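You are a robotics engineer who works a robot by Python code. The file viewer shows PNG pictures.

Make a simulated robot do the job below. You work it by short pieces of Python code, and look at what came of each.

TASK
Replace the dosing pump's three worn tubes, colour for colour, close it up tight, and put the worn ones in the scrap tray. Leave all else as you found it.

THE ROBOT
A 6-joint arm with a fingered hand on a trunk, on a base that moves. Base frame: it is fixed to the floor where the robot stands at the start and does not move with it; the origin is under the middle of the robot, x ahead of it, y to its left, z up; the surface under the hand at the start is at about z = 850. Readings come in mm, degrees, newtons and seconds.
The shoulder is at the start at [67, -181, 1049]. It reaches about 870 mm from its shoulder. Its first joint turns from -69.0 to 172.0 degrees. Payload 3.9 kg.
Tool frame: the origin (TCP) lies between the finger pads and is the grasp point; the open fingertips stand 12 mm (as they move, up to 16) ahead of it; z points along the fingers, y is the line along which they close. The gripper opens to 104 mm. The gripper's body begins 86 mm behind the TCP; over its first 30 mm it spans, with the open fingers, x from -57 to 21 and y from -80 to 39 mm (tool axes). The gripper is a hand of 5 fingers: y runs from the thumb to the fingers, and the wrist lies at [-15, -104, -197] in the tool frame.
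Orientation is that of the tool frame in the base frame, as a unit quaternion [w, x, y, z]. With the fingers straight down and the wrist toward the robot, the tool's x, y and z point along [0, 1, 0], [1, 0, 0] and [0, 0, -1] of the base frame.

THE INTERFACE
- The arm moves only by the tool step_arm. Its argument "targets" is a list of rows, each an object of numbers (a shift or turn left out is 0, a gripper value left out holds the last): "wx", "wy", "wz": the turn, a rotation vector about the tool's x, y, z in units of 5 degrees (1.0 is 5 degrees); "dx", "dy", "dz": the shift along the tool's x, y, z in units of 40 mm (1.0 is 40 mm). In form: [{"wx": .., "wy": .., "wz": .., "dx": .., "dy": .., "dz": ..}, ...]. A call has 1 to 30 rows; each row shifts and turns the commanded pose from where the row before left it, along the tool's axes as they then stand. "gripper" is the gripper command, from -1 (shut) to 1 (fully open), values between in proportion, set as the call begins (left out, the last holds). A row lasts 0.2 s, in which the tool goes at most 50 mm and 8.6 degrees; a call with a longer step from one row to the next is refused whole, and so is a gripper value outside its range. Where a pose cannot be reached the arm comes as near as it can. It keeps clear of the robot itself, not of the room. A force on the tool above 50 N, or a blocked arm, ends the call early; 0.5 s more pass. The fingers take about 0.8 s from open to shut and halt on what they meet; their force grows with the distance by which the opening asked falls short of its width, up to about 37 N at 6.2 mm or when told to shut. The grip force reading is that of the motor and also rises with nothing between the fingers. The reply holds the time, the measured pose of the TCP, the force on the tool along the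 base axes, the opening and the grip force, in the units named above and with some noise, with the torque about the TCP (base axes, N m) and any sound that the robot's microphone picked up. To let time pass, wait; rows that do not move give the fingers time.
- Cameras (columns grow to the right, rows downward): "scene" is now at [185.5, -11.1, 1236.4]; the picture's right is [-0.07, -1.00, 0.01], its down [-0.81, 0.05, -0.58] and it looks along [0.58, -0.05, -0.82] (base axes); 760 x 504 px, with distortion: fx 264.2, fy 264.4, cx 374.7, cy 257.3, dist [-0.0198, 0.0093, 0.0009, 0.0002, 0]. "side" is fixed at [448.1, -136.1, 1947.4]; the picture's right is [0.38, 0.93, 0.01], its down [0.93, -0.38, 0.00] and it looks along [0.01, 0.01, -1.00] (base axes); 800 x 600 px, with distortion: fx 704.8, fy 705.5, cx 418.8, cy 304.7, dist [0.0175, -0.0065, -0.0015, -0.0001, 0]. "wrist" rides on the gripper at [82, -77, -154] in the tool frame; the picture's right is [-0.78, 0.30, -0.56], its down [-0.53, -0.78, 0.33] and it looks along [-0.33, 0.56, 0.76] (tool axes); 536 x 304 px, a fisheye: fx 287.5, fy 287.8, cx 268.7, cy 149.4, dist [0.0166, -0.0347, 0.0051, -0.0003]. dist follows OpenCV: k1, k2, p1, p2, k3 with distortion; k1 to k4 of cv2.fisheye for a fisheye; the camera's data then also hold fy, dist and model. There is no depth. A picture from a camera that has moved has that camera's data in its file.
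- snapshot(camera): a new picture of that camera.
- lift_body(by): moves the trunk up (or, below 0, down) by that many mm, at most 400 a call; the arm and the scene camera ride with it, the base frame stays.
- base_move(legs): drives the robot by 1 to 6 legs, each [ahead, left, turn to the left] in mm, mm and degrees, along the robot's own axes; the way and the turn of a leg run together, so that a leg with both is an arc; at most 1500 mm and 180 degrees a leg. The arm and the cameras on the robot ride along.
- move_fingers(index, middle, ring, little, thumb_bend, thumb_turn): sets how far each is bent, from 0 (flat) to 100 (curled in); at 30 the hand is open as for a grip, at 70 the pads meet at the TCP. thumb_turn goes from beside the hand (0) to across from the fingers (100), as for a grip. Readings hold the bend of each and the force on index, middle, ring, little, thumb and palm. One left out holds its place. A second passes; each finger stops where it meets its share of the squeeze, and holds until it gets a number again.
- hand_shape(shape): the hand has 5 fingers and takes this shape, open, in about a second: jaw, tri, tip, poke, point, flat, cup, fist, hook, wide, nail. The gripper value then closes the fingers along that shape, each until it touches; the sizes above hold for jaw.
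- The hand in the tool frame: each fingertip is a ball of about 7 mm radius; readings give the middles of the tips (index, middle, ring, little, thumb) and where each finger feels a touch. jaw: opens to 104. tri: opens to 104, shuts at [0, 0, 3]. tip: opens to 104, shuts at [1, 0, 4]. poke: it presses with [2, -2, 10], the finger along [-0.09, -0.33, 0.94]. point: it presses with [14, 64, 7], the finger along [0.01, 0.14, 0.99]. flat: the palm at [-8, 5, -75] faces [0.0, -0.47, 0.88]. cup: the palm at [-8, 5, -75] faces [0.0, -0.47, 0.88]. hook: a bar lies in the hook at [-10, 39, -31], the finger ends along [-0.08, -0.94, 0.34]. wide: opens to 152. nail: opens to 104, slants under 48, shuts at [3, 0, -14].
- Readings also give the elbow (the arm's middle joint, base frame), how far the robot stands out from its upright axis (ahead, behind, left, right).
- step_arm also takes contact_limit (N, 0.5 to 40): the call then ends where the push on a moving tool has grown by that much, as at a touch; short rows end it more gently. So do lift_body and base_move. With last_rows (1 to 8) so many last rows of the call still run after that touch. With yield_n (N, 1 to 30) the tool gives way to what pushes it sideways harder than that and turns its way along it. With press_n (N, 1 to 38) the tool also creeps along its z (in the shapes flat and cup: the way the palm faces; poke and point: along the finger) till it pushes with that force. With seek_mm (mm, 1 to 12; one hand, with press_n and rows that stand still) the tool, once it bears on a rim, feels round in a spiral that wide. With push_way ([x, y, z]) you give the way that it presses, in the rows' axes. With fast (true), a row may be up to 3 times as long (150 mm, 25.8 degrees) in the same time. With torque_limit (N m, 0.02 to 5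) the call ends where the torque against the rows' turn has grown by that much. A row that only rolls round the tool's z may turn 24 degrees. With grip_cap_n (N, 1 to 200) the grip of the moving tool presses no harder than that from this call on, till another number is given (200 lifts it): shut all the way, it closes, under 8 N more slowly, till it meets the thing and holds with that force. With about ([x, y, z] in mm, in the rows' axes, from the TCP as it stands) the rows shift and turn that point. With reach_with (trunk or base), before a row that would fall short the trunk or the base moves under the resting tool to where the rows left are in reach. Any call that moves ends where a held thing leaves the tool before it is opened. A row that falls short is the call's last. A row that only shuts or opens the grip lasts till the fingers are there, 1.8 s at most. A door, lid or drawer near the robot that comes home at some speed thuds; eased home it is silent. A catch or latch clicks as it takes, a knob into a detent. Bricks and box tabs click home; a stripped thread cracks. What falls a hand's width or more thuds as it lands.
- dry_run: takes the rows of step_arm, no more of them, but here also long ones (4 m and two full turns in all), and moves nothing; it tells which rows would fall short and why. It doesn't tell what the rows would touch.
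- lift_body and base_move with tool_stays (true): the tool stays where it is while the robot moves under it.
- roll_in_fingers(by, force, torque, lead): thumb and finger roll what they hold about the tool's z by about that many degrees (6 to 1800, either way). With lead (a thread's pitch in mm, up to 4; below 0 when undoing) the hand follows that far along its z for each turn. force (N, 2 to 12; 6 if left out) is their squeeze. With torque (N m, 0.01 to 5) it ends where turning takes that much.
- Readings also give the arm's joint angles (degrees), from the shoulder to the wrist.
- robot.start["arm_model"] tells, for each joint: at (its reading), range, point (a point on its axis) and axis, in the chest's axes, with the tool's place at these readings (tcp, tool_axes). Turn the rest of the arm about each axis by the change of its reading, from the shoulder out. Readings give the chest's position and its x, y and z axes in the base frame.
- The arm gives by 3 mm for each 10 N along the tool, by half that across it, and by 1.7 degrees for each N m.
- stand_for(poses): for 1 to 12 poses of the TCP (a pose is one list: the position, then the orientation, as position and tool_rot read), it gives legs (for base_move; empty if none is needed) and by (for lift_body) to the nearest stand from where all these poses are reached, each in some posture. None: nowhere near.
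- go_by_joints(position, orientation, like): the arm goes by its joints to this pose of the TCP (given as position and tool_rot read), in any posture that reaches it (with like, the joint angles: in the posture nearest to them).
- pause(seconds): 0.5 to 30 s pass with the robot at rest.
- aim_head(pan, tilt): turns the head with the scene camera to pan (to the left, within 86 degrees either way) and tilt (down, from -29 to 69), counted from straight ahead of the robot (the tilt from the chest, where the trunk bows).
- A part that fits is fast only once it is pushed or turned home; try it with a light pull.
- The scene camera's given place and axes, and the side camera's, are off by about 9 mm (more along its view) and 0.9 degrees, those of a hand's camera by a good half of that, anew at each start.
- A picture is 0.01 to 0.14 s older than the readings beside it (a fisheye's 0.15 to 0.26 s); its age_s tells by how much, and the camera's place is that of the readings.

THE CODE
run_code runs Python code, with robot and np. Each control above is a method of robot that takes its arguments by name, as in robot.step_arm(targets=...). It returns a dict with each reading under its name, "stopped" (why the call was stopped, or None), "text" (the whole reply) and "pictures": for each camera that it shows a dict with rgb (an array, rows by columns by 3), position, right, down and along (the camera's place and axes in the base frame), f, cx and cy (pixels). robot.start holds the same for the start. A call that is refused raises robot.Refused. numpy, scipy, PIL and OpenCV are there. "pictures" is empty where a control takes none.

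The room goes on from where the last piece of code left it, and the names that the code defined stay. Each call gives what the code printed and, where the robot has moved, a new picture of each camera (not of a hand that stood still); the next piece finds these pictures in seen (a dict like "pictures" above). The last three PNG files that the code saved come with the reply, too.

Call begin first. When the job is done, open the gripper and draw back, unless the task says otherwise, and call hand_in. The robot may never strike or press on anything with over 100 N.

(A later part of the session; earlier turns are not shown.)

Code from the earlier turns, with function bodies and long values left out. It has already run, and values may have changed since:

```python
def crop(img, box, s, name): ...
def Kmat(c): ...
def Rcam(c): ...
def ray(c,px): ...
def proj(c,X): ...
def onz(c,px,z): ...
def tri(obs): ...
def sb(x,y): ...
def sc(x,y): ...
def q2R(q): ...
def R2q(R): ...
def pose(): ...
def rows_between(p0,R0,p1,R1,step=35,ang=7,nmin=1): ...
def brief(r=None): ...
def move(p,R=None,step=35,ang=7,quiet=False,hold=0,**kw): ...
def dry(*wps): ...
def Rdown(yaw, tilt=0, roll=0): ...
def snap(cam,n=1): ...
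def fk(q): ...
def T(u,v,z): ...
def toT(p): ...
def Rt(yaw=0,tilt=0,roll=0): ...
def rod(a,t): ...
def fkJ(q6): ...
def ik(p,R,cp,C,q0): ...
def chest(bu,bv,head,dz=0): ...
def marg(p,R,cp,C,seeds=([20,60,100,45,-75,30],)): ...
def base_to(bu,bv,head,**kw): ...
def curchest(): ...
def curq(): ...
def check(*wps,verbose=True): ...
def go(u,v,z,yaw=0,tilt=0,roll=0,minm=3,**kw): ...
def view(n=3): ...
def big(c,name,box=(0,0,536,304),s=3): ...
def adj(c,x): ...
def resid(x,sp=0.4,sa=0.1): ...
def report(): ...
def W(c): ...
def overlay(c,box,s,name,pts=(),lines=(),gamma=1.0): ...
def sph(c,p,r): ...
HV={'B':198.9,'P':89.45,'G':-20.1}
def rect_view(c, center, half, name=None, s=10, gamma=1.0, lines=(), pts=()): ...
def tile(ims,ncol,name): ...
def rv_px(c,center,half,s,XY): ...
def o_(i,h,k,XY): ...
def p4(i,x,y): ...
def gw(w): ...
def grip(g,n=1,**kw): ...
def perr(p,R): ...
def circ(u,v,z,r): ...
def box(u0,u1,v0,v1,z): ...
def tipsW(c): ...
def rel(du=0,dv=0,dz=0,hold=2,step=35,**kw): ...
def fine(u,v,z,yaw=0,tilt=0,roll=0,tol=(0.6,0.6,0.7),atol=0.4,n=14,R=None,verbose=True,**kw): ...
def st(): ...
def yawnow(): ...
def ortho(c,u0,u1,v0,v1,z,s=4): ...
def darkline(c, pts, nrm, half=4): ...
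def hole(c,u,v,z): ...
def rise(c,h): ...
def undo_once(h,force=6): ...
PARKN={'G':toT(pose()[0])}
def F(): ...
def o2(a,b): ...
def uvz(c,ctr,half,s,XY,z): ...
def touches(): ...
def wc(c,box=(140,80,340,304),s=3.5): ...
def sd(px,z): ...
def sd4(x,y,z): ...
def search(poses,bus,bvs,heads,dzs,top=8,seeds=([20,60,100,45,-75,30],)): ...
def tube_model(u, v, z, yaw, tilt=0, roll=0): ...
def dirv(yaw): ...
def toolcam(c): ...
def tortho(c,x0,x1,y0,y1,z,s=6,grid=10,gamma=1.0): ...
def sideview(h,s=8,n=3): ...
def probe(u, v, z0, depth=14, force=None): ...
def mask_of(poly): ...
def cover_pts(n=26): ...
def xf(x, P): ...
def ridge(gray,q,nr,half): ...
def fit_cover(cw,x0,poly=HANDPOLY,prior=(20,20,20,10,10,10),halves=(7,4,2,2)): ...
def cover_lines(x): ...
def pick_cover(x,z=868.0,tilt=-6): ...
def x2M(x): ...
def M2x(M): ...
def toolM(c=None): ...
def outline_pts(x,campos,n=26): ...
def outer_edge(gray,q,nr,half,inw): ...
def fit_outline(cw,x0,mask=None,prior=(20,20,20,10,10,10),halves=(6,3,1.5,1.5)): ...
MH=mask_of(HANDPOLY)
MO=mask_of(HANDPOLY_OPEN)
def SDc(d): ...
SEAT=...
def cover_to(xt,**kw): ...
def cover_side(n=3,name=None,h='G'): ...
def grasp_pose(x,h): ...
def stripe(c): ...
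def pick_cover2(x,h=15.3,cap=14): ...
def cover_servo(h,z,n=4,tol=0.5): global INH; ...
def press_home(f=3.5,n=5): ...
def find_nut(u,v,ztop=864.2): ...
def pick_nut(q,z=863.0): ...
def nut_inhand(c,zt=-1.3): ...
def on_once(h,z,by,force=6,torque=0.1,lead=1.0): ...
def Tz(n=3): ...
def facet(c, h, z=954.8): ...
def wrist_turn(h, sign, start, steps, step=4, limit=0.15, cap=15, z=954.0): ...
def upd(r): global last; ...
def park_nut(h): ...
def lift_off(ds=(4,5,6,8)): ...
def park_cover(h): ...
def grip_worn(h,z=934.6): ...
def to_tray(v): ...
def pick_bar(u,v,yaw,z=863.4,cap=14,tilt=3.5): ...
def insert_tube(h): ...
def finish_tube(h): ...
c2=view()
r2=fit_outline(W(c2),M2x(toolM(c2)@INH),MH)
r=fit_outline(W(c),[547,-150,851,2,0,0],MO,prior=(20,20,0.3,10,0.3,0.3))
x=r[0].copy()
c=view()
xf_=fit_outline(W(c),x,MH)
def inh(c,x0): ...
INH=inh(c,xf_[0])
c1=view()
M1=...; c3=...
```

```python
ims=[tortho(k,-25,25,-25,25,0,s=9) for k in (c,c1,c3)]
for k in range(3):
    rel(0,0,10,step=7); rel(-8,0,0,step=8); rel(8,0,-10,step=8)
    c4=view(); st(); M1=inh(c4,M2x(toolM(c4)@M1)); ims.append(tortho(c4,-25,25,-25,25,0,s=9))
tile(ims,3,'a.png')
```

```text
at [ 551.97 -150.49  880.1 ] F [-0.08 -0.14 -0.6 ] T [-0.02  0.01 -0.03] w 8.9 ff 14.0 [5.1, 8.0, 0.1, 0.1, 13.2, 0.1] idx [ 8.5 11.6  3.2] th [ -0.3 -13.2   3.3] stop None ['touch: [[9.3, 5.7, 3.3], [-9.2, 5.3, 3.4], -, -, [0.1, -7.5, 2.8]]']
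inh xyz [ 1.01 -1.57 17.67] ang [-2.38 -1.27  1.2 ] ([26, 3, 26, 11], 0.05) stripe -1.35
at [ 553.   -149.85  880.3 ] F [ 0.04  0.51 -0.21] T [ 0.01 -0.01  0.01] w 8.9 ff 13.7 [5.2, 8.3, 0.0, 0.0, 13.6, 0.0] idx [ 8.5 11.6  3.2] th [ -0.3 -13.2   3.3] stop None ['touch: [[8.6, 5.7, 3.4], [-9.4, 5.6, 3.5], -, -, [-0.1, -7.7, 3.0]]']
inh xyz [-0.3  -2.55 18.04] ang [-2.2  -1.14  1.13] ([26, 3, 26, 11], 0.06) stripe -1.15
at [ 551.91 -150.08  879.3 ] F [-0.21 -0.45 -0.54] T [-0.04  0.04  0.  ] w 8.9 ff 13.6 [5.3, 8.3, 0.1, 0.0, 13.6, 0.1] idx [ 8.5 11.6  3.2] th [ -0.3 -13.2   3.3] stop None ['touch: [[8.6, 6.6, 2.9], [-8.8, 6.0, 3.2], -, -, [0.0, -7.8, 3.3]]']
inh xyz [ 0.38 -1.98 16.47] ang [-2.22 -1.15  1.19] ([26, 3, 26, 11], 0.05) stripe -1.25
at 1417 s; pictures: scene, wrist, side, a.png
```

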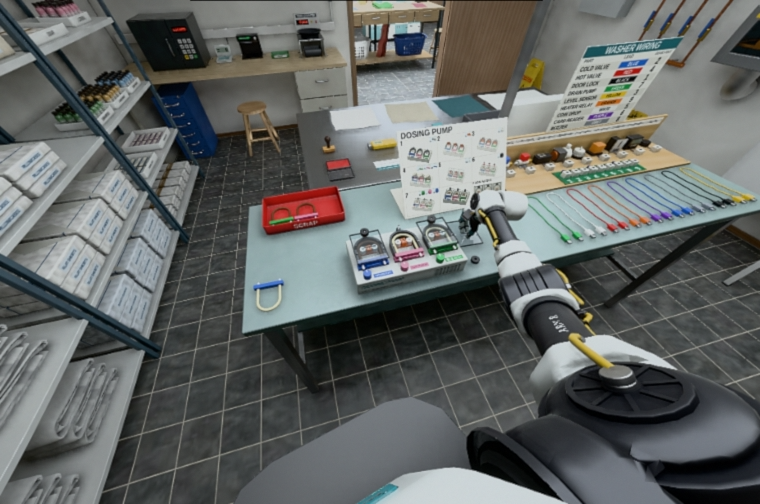

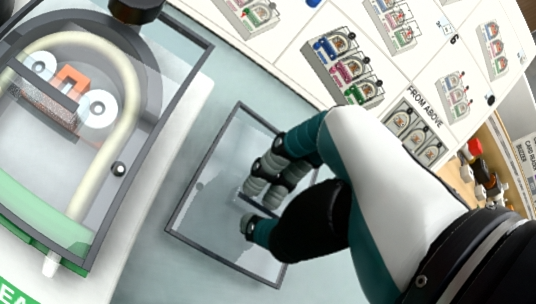

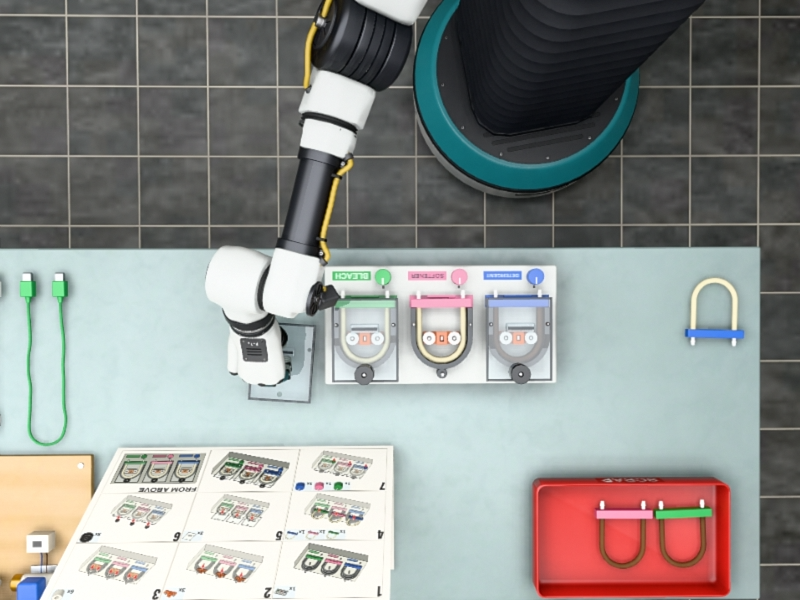

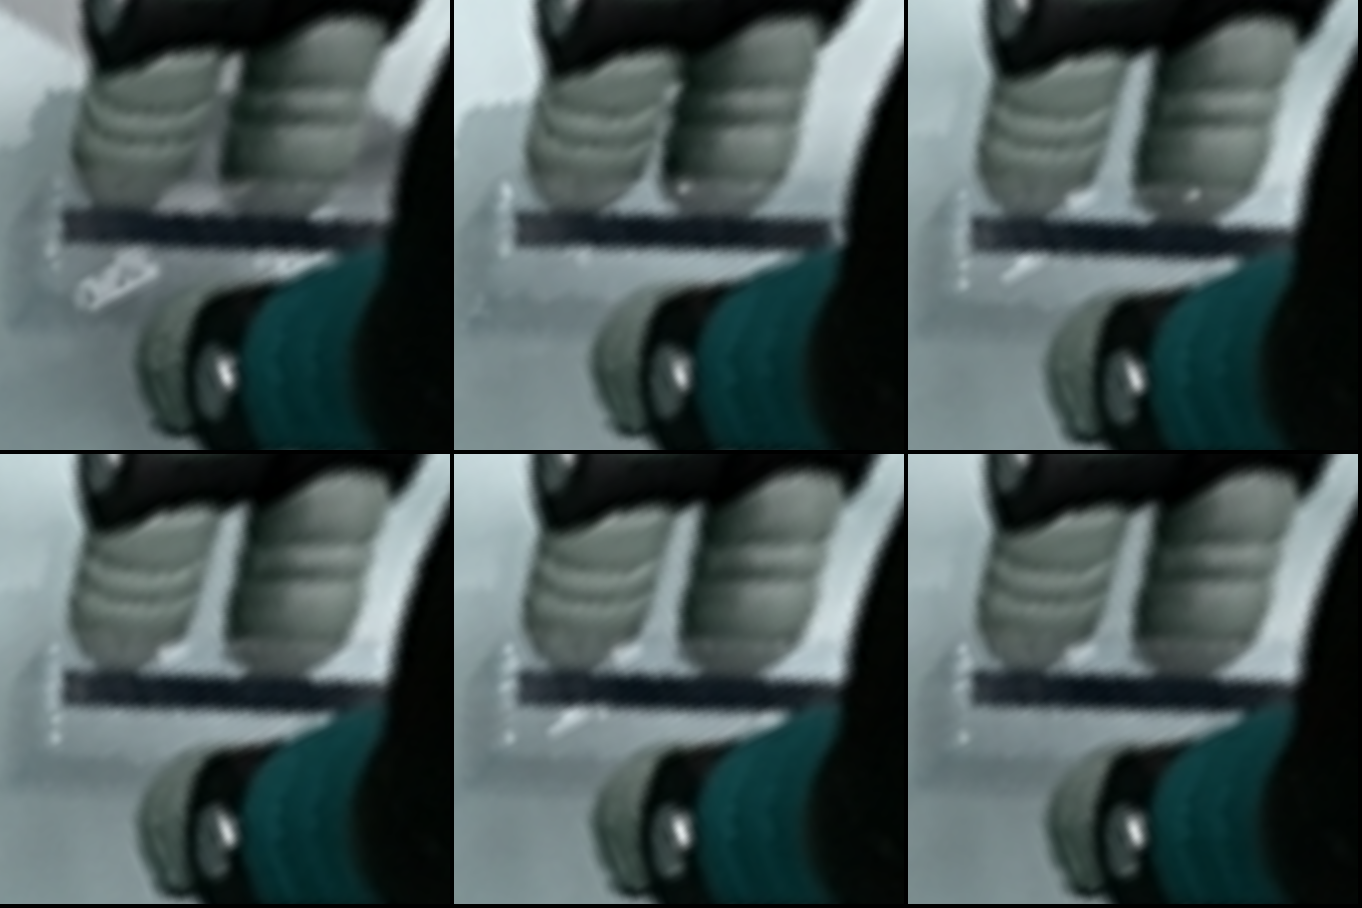

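```python
xe=M2x(toolM(c4)@M1); xe[4]-=0.5
INH=np.linalg.inv(toolM(c4))@x2M(xe); INH[:3,3]=[0,-1.2,16.2]; print(INH.round(3))
go(550,-150,935,-2,quiet=True,step=12); c5=view(); print('stripe',stripe(c5))
go(545,-148,984,-2,quiet=True,step=12); c5=view(); s=stripe(c5); print('stripe',s); st()
assert s>-2.2
go(535,-60,986,0,quiet=True,step=15); go(514,89,984,2,quiet=True,step=15); st()
h='P'
cover_to([SEAT[h][0],SEAT[h][1],959,SEAT[h][3],0,0],tol=(0.8,0.8,1.2),n=4,contact_limit=3); st()
c5=view(); print('stripe',stripe(c5))
print(cover_servo(h,957))
```

```text
[[-0.04  1.    0.02  0.  ]
 [ 1.    0.04 -0.03 -1.2 ]
 [-0.03  0.02 -1.   16.2 ]
 [ 0.    0.    0.    1.  ]]
stripe -1.15
stripe -1.15
at [ 544.68 -147.39  985.7 ] F [-0.3   0.42 -0.67] T [-0.03 -0.02  0.  ] w 8.9 ff 14.0 [5.2, 8.3, 0.0, 0.0, 13.6, 0.0] idx [ 8.5 11.6  3.2] th [ -0.3 -13.2   3.3] stop None ['touch: [[9.1, 6.8, 3.7], [-9.3, 5.3, 3.0], -, -, [-0.5, -7.8, 3.3]]']
at [514.05  89.37 985.4 ] F [-0.13 -0.48 -0.6 ] T [0. 0. 0.] w 8.9 ff 13.9 [5.2, 8.3, 0.1, 0.1, 13.5, 0.0] idx [ 8.5 11.6  3.2] th [ -0.3 -13.2   3.3] stop None ['touch: [[9.2, 6.4, 2.7], [-8.4, 6.0, 3.3], -, -, [0.4, -8.1, 2.9]]']
fine 3 at [513.93  90.73 976.4 ] err [ 0.23 -1.19 -1.24] [-0.25  0.26  0.01] F [-0.45  0.17 -1.08] None
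at [513.93  90.73 976.4 ] F [-0.45  0.17 -1.08] T [0.   0.02 0.  ] w 7.2 ff 14.3 [5.2, 8.2, 0.0, 0.1, 13.3, 0.0] idx [ 8.3 11.   4. ] th [ -0.3 -13.2   3.3] stop None ['touch: [[8.5, 6.0, 4.1], [-8.1, 6.7, 4.6], -, -, [-0.5, -7.7, 2.9]]']
stripe -1.55
side (array([511.22,  89.62, 960.04,   1.09,  -0.25,   0.25]), [26, 10, 18, 26], 0.19) kin [512.31  91.19 960.04  -0.19  -0.26   0.25]
err [ 1.28  0.21 -1.27] at stud [ 1.28 -1.23]
side (array([513.6 ,  91.73, 956.45,  -2.14,  -0.11,  -0.37]), [21, 9, 19, 24], 0.17) kin [512.42  88.51 956.46  -0.23  -0.11  -0.37]
err [-1.1  -1.9   1.95] at stud [-1.1   0.32]
side (array([511.64,  89.06, 957.17,   0.61,   0.23,  -0.26]), [26, 9, 18, 26], 0.15) kin [512.16  89.79 957.17  -0.07   0.22  -0.25]
err [ 0.86  0.78 -0.8 ] at stud [ 0.86 -0.13]
side (array([512.17,  88.56, 956.98,  -0.37,   0.24,   0.14]), [16, 10, 16, 26], 0.06) kin [512.06  89.8  956.98  -0.28   0.23   0.15]
err [0.33 1.27 0.19] at stud [0.33 1.48]
False
at 1446 s; pictures: scene, wrist, side, a.png
```

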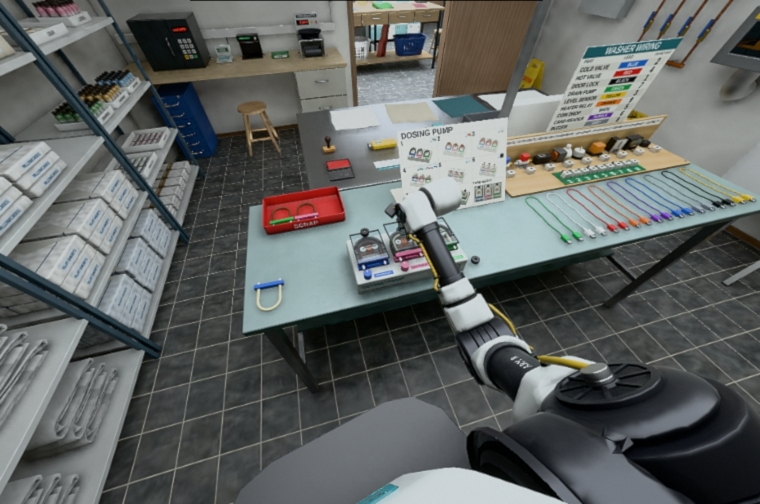

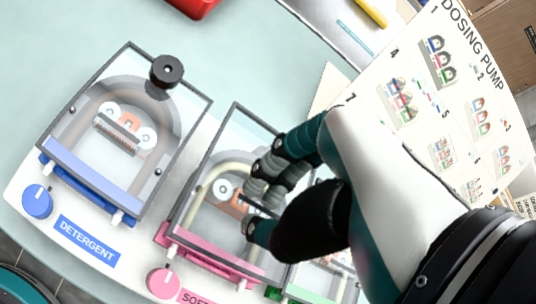

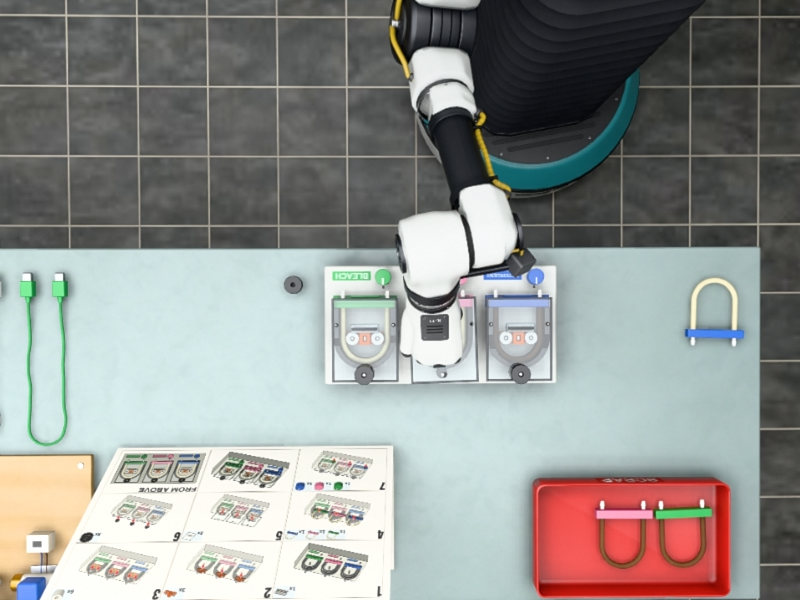

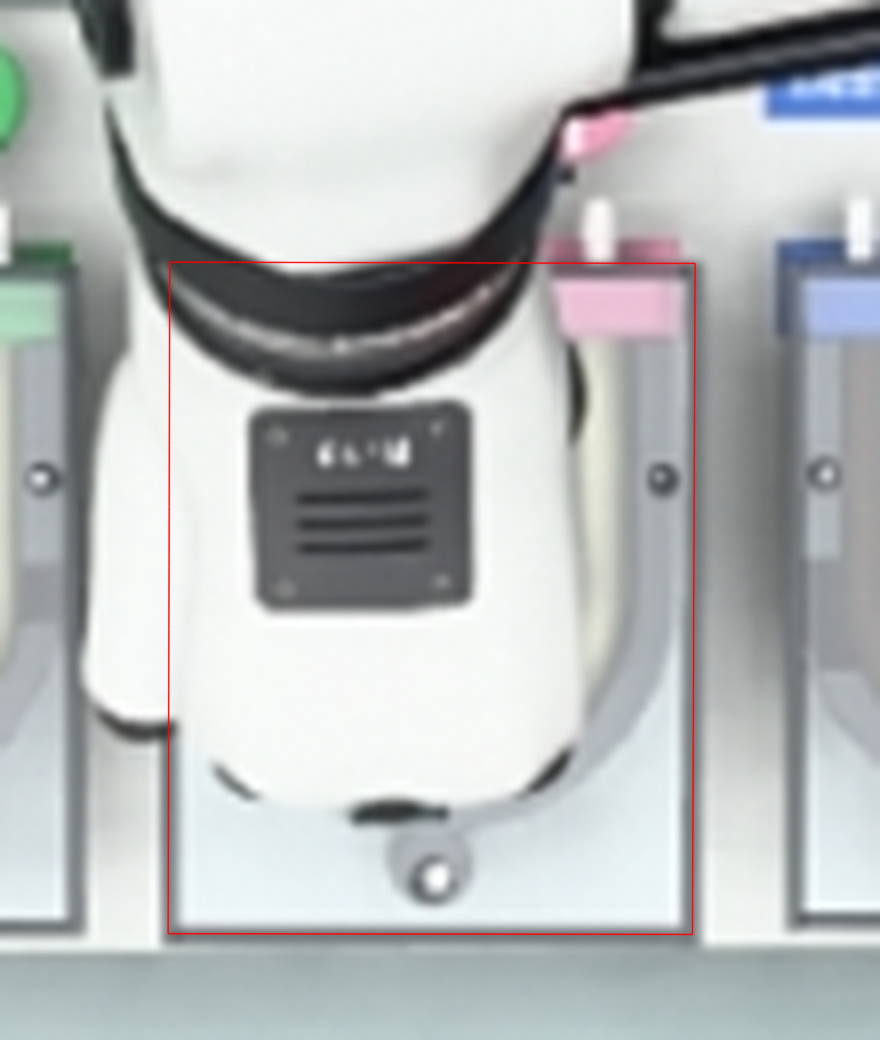

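```python
ok=cover_servo(h,957,n=3,tol=0.65); print(ok, stripe(view()))
if ok:
    r=rel(0,0,-10,step=1,contact_limit=2.5); st(); print(M2x(toolM()@INH))
    if not r['stopped']:
        r=rel(0,0,-12,step=1,contact_limit=3); st(); print(M2x(toolM()@INH))
    cover_side(2,'a.png',h)
```

```text
side (array([511.99,  90.1 , 957.36,   2.05,  -0.11,   0.05]), [25, 9, 17, 26], 0.14) kin [512.69  89.89 957.37  -0.38  -0.12   0.06]
err [ 0.51 -0.27 -2.23] at stud [ 0.51 -2.8 ]
side (array([512.14,  89.8 , 956.26,  -0.48,  -0.15,   0.12]), [25, 9, 15, 26], 0.1) kin [512.31  89.48 956.27  -0.02  -0.16   0.13]
err [0.36 0.03 0.29] at stud [0.36 0.36]
True -1.65
at [515.36  87.75 962.4 ] F [ 0.4   0.26 -0.36] T [ 0.02 -0.    0.05] w 8.8 ff 14.1 [5.6, 7.7, 0.0, 0.0, 13.3, 0.0] idx [ 8.9 10.3  4.3] th [  0.3 -12.7   2.9] stop None ['touch: [[8.8, 6.4, 4.2], [-8.5, 5.0, 3.2], -, -, [-0.4, -8.1, 3.3]]']
[512.43  88.41 946.27  -0.32   0.     0.1 ]
at [515.    89.97 958.6 ] F [ 0.49 -1.21 -0.9 ] T [-0.04  0.    0.01] w 9.0 ff 13.7 [5.2, 7.9, 0.0, 0.0, 13.4, 0.1] idx [ 8.9 10.3  4.3] th [  0.3 -12.7   2.9] stop stopped in row 7: the force on the tool changed by as much as was asked; the commanded pose now lies on the row's line, as far along as the tool got ['touch: [[9.3, 5.4, 4.1], [-9.4, 4.9, 2.6], -, -, [-0.1, -8.0, 3.1]]']
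[512.07  90.64 942.47  -0.32   0.     0.1 ]
side (array([512.02,  90.16, 942.47,  -0.6 ,   0.  ,   0.09]), [24, 9, 17, 26], 0.08) kin [512.07  90.64 942.47  -0.32   0.     0.1 ]
at 1452 s; pictures: scene, wrist, side, a.png
```

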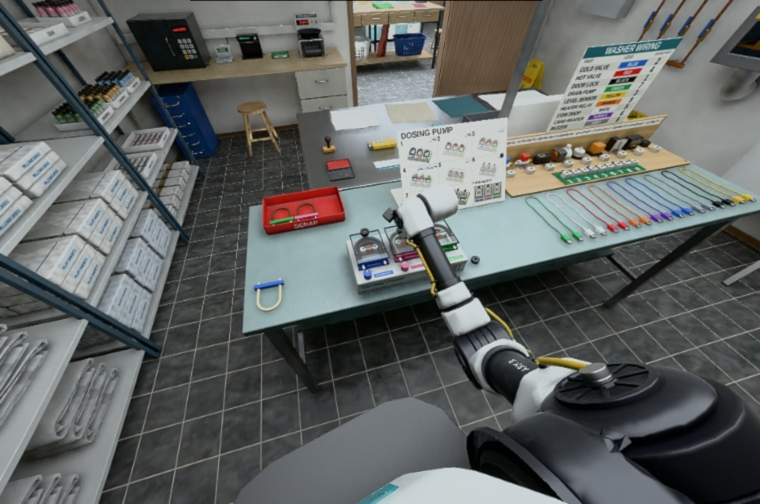

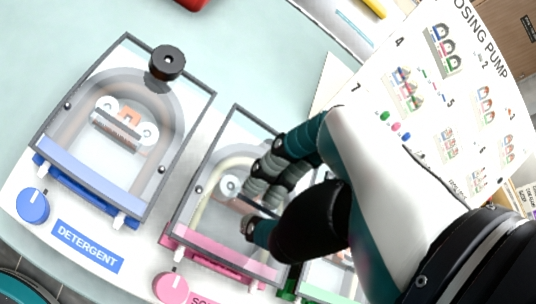

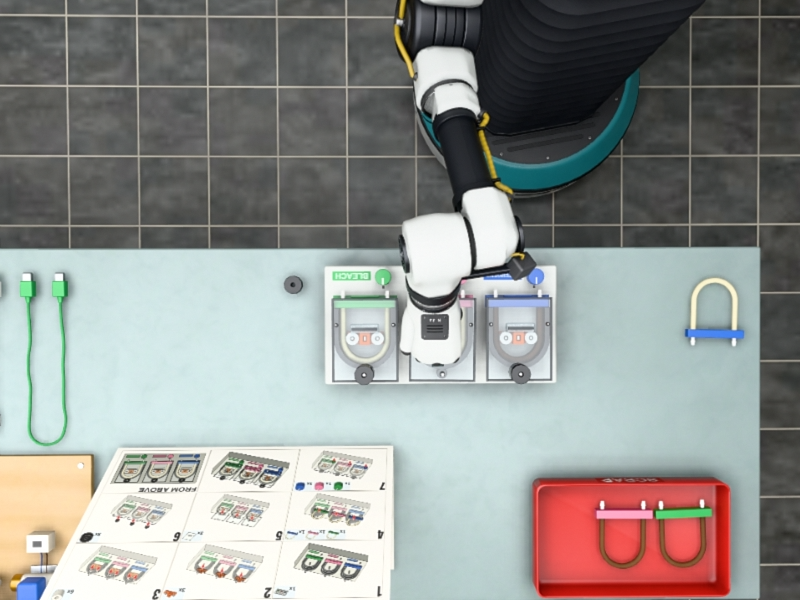

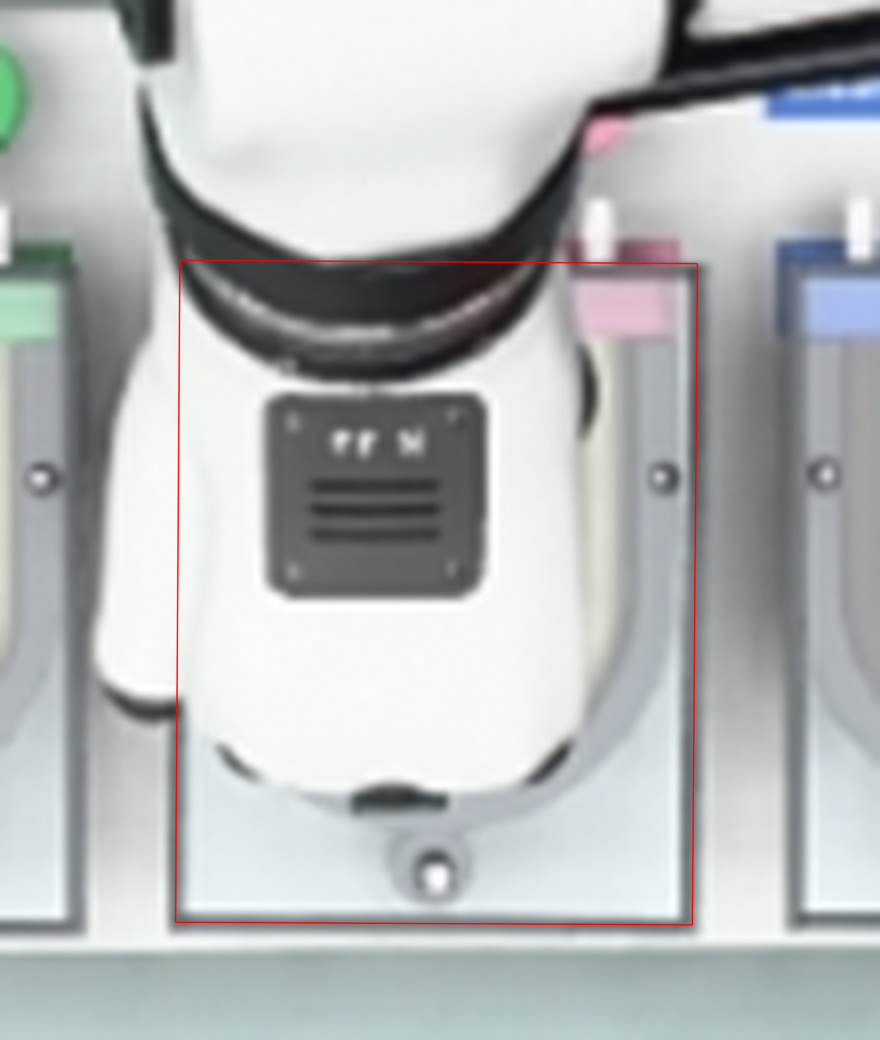

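```python
rel(0.2,-0.4,0,hold=3); st()
for i in range(9):
    rel(0,0,-1,hold=3); f=F(); print(toT(pose()[0]),f)
    if f[2]>3.0: break
    if abs(f[1])>1.5 or abs(f[0])>1.5: rel(0.25*np.clip(f[0],-2,2),0.25*np.clip(f[1],-2,2),0,hold=2)
st(); print(M2x(toolM()@INH)); cover_side(2,'a.png',h)
```

```text
at [515.29  90.31 957.7 ] F [-0.12 -0.26 -0.53] T [-0.01 -0.01  0.06] w 9.0 ff 14.5 [5.5, 7.8, 0.1, 0.0, 13.4, 0.1] idx [ 8.9 10.3  4.3] th [  0.3 -12.7   2.9] stop None ['touch: [[9.0, 5.0, 3.5], [-8.8, 4.9, 3.2], -, -, [-0.1, -8.1, 2.8]]']
[515.24  90.18 957.6 ] [-0.58  0.13 -0.34]
[514.29  89.04 957.  ] [-0.8  -0.21 -0.6 ]
[514.29  89.04 957.  ] [-0.56 -0.68 -0.09]
[516.5   89.72 953.9 ] [-0.41 -1.21 -0.48]
[515.76  88.88 953.3 ] [-0.85  0.14 -0.13]
[515.8   88.79 952.9 ] [-0.67 -0.75  0.96]
[512.99  89.59 953.2 ] [ 0.39 -1.19  1.38]
[512.86  89.65 953.  ] [ 1.07 -1.4   3.53]
at [512.86  89.65 953.  ] F [ 1.07 -1.4   3.53] T [-0.02  0.02  0.02] w 8.4 ff 13.5 [5.9, 8.9, 0.0, 0.0, 13.5, 0.1] idx [ 9.6 10.   2.4] th [ -0.4 -14.5   2.1] stop None ['touch: [[8.8, 6.8, 4.5], [-7.4, 5.2, 3.3], -, -, [0.3, -8.9, 3.1]]']
[510.01  90.31 936.86  -0.32  -0.25   0.06]
side (array([512.42,  90.35, 936.86,  -0.98,  -0.25,   0.06]), [20, 9, 14, 26], 0.12) kin [510.01  90.31 936.86  -0.32  -0.25   0.06]
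at 1460 s; pictures: scene, wrist, side, a.png
```

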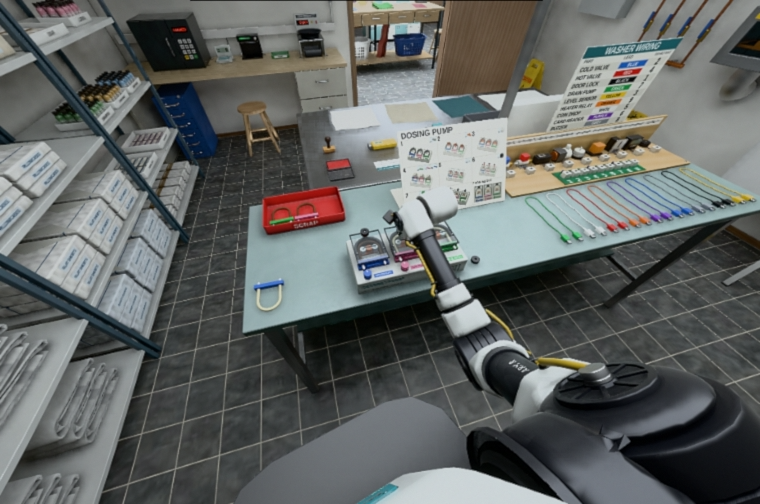

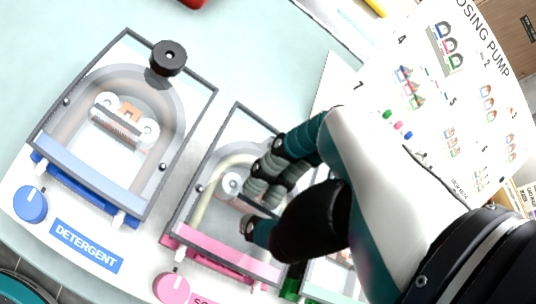

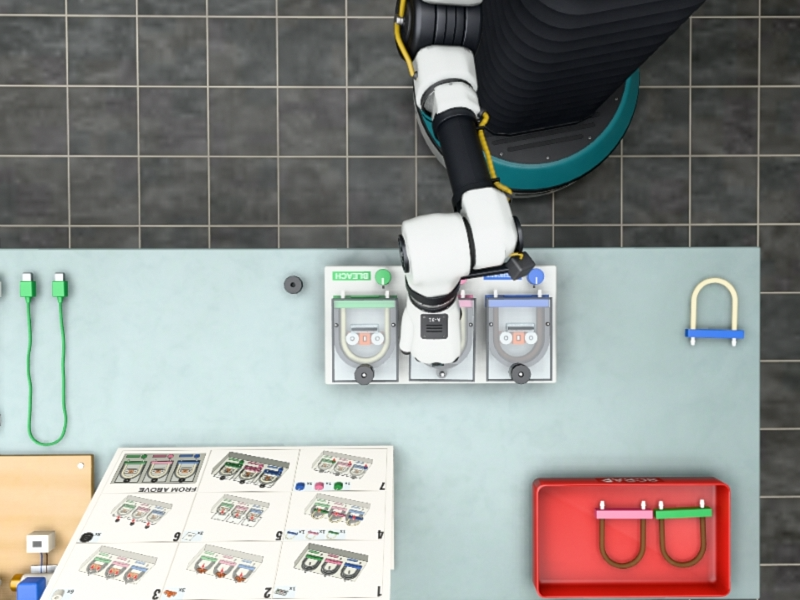

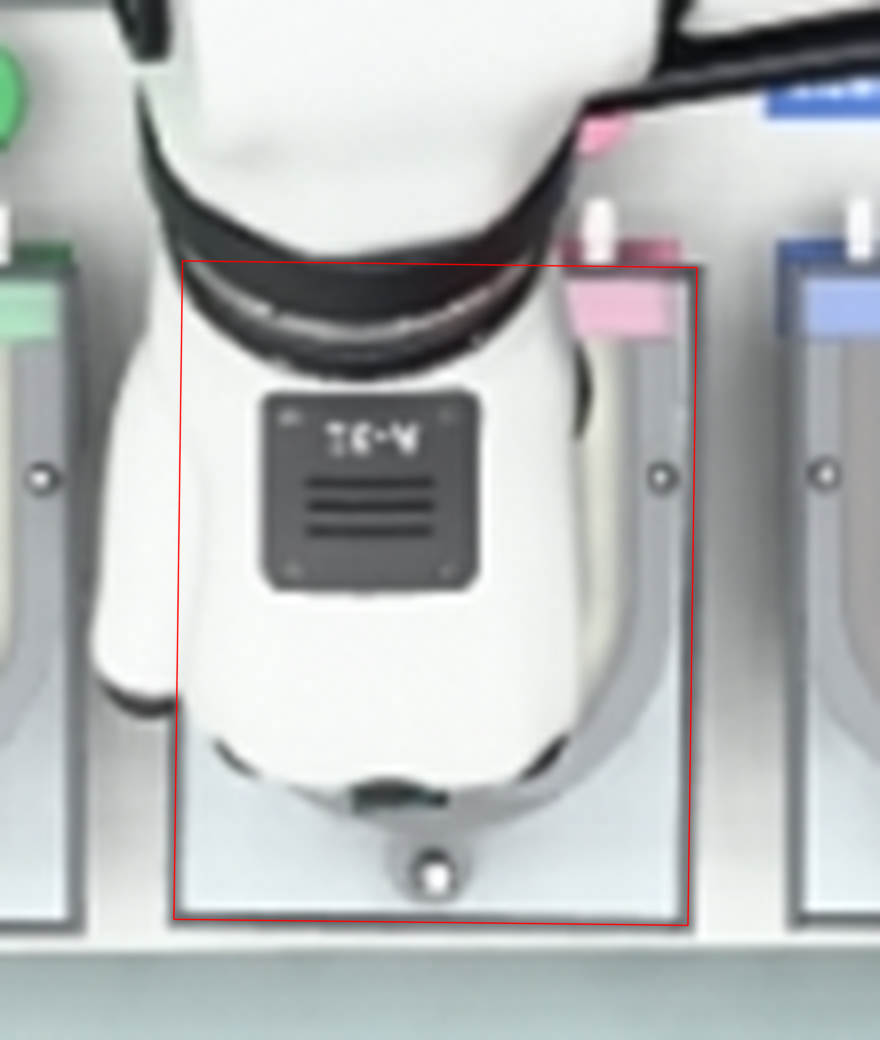

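```python
rel(0,0,0.5); grip(gw(30),2); st(); rel(0,0,32,step=6,contact_limit=4)
go(530,HV[h]-80,990,quiet=True); a=view(); go(490,HV[h]-40,985,quiet=True); b=view()
for k in (a,b):
    print(fit_outline(W(k),SEAT[h],MO,halves=(3,1.5,1.5)))
tile([rect_view(W(k),T(520,HV[h],935),(55,75),s=7,gamma=0.9) for k in (a,b)],2,'a.png')
```

```text
at [513.16  89.98 953.1 ] F [-0.15 -0.3   0.32] T [-0.03 -0.03  0.01] w 29.0 ff 0.1 [0.0, 0.0, 0.1, 0.0, 0.1, 0.0] idx [ 8.6 22.2  3.4] th [ -0.2 -23.1   2.8] stop None []
(array([511.79,  89.78, 938.14,  -1.1 ,   0.97,   0.31]), [25, 14, 20, 26], 0.09)
(array([511.49,  90.46, 931.95,  -1.51,  -3.45,  -0.37]), [26, 2, 16, 24], 0.12)
at 1469 s; pictures: scene, wrist, side, a.png
```

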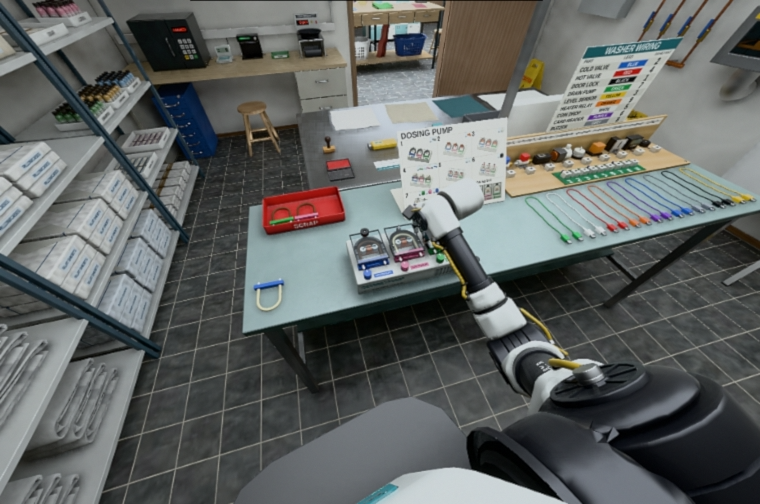

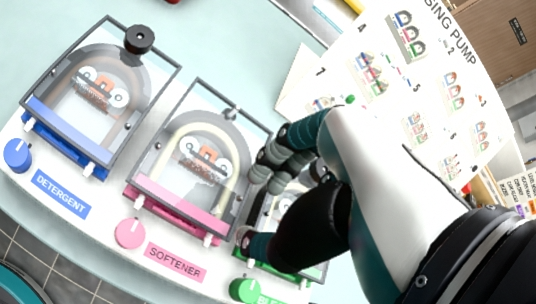

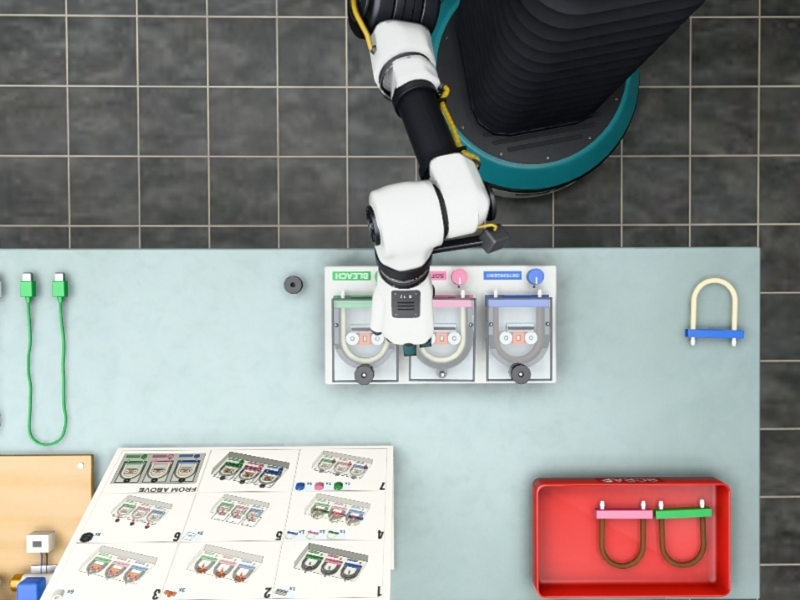

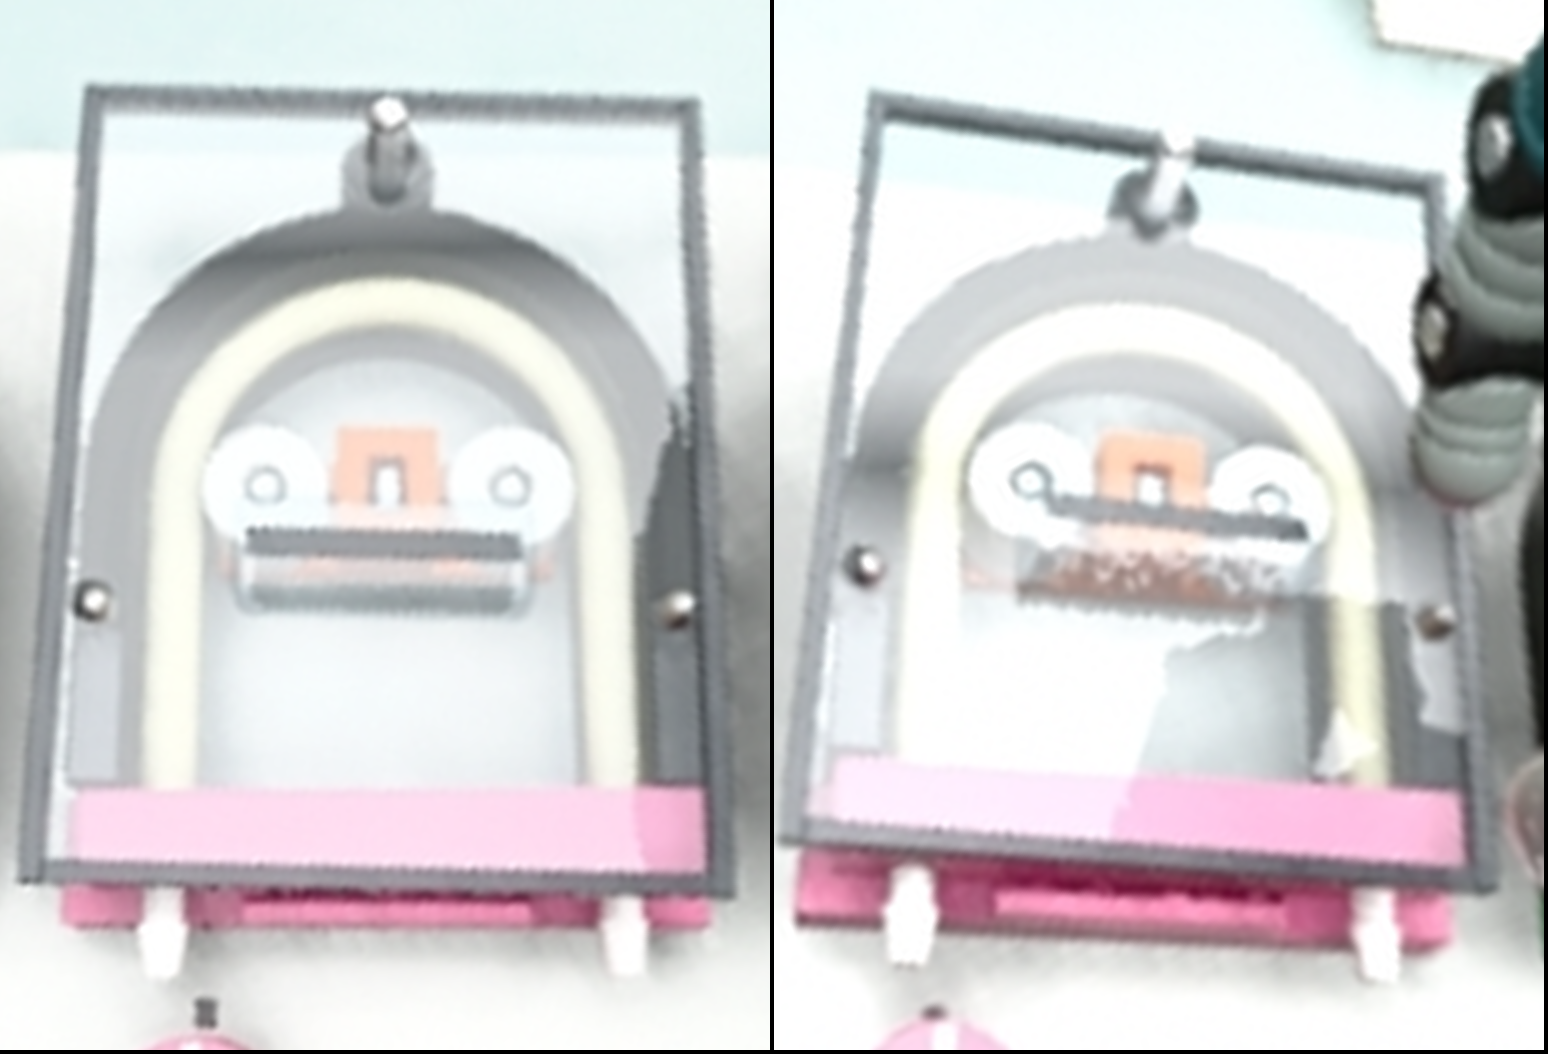

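```python
go(505,-125,985,0,quiet=True); upd(robot.hand_shape(shape='tip')); grip(gw(42)); go(470,-130,915,0,quiet=True)
q=find_nut(*PARKN['P'][:2]); print(q)
c,c2=pick_nut(q); print(nut_inhand(c),nut_inhand(c2))
tile([tortho(k,-25,25,-25,25,-1.3,s=10) for k in (c,c2)],2,'a.png')
```

```text
nut [ 449.28 -134.44] [ 447.25 -130.41]
[ 448.26 -132.42]
fine 9 at [ 449.21 -132.14  862.  ] err [-0.65 -0.28  1.  ] [ 0.06 -0.32 -0.08] F [ 0.27 -0.08  0.23] None
at [ 449.21 -132.14  862.  ] F [ 0.27 -0.08  0.23] T [ 0.02  0.04 -0.02] w 41.6 ff 0.0 [0.0, 0.0, 0.0, 0.0, 0.0, 0.0] idx [-0.6 28.5  4. ] th [  0.4 -29.    3.3] stop None []
at [ 449.17 -132.05  861.9 ] F [ 0.13  0.01 -0.01] T [ 0.01  0.   -0.02] w 22.5 ff 7.5 [7.2, 0.1, 0.0, 0.1, 7.3, 0.0] idx [ 0.1 16.4  4.1] th [ -0.2 -19.    3.4] stop None ['touch: [[-0.6, 12.6, 4.2], -, -, -, [0.3, -12.4, 2.5]]']
['touch: [[-0.6, 12.6, 4.2], -, -, -, [0.3, -12.4, 2.5]]'] [[0.1, 16.4, 4.1], [-9.8, -2.9, -55.7], [-0.2, -19.0, 3.4]]
at [ 446.65 -132.75  882.4 ] F [0.08 0.34 0.17] T [ 0.02 -0.02 -0.01] w 22.5 ff 7.9 [7.4, 0.1, 0.1, 0.0, 7.3, 0.0] idx [ 0.1 16.4  4.1] th [ -0.2 -19.    3.4] stop None ['touch: [[-0.1, 12.8, 4.0], -, -, -, [-0.5, -13.5, 3.1]]']
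[-0.9  -0.26] [-0.87 -0.12]
at 1494 s; pictures: scene, wrist, side, a.png
```

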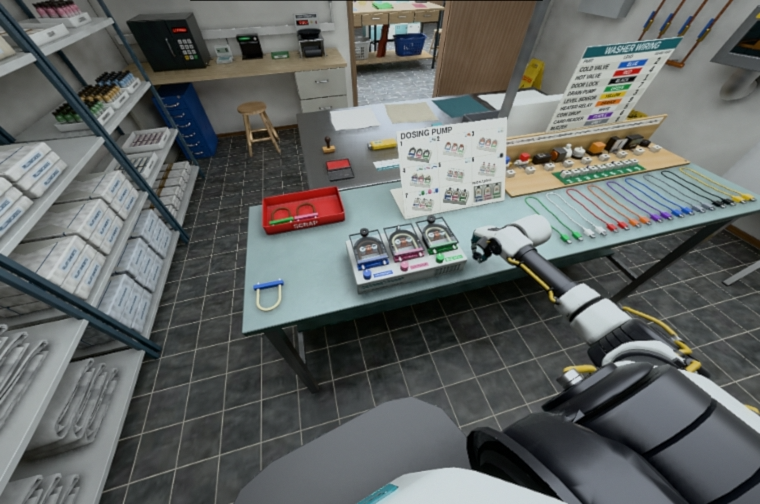

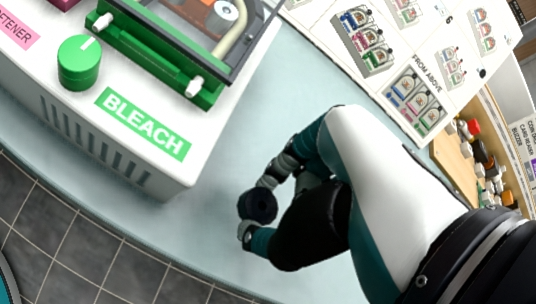

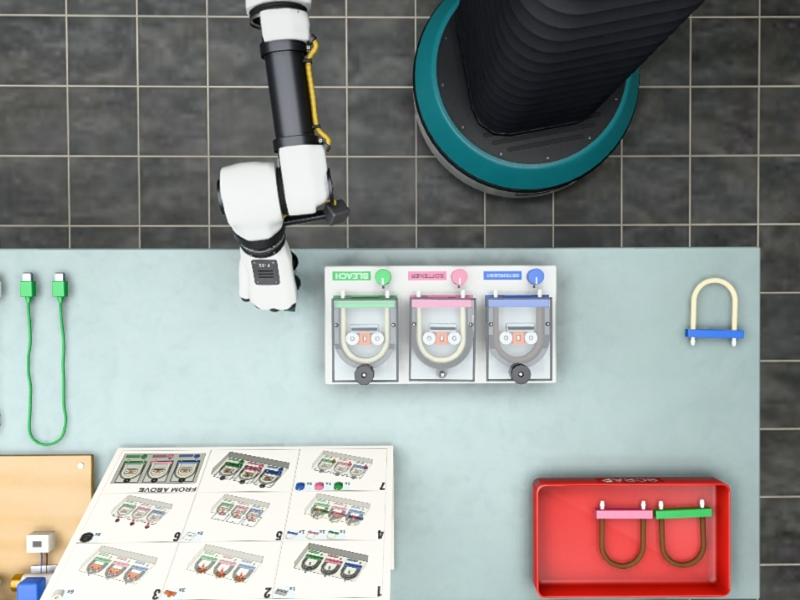

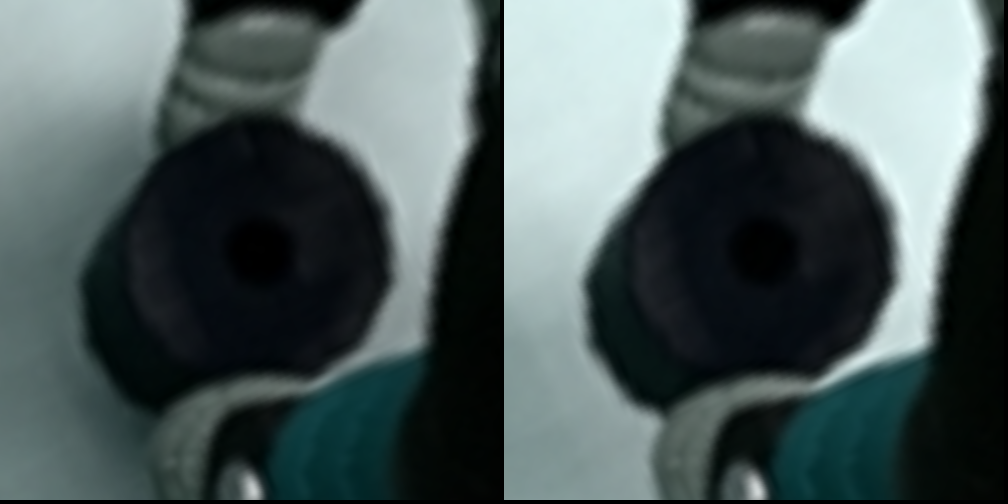

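```python
h='P'
go(470,-130,915,0,quiet=True,step=15); go(505,-125,995,0,quiet=True,step=20); go(570,70,1000,0,quiet=True,step=25)
fine(578.3,90.2,985,tol=(1,1,1.5),n=4,verbose=False)
c=view(); print(nut_inhand(c,-2.3))
fine(578.3,90.2,968.0,tol=(0.5,0.5,0.8),contact_limit=3); st()
r=rel(0,0,-14,step=1,contact_limit=2.5); st()
c=view(); print(nut_inhand(c,-2.3)); tile([tortho(c,-30,30,-30,30,-2.3,s=10),sideview(h)],2,'a.png')
```

```text
[-0.68 -0.83]
fine 13 at [578.54  90.19 968.4 ] err [-0.24  0.01 -0.4 ] [-0.35  0.1   0.02] F [-0.05 -0.25  0.27] None
at [578.54  90.19 968.4 ] F [-0.05 -0.25  0.27] T [0.03 0.   0.  ] w 21.7 ff 7.6 [7.4, 0.0, 0.1, 0.0, 7.4, 0.1] idx [ 0.1 16.4  4.1] th [ -0.7 -17.7   2.8] stop None ['touch: [[0.0, 13.2, 3.7], -, -, -, [0.7, -13.4, 2.7]]']
at [578.52  89.97 955.2 ] F [-0.4  -1.58  2.56] T [-0.01 -0.02  0.  ] w 22.8 ff 7.8 [6.7, 0.0, 0.0, 0.1, 7.4, 0.0] idx [ 0.1 16.4  4.1] th [  0.2 -19.    3.1] stop stopped in row 16: the force on the tool changed by as much as was asked; the commanded pose now lies on the row's line, as far along as the tool got ['touch: [[0.1, 12.0, 4.2], -, -, -, [-0.2, -12.6, 3.2]]']
[-1.14 -1.09]
at 1519 s; pictures: scene, wrist, side, a.png
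```

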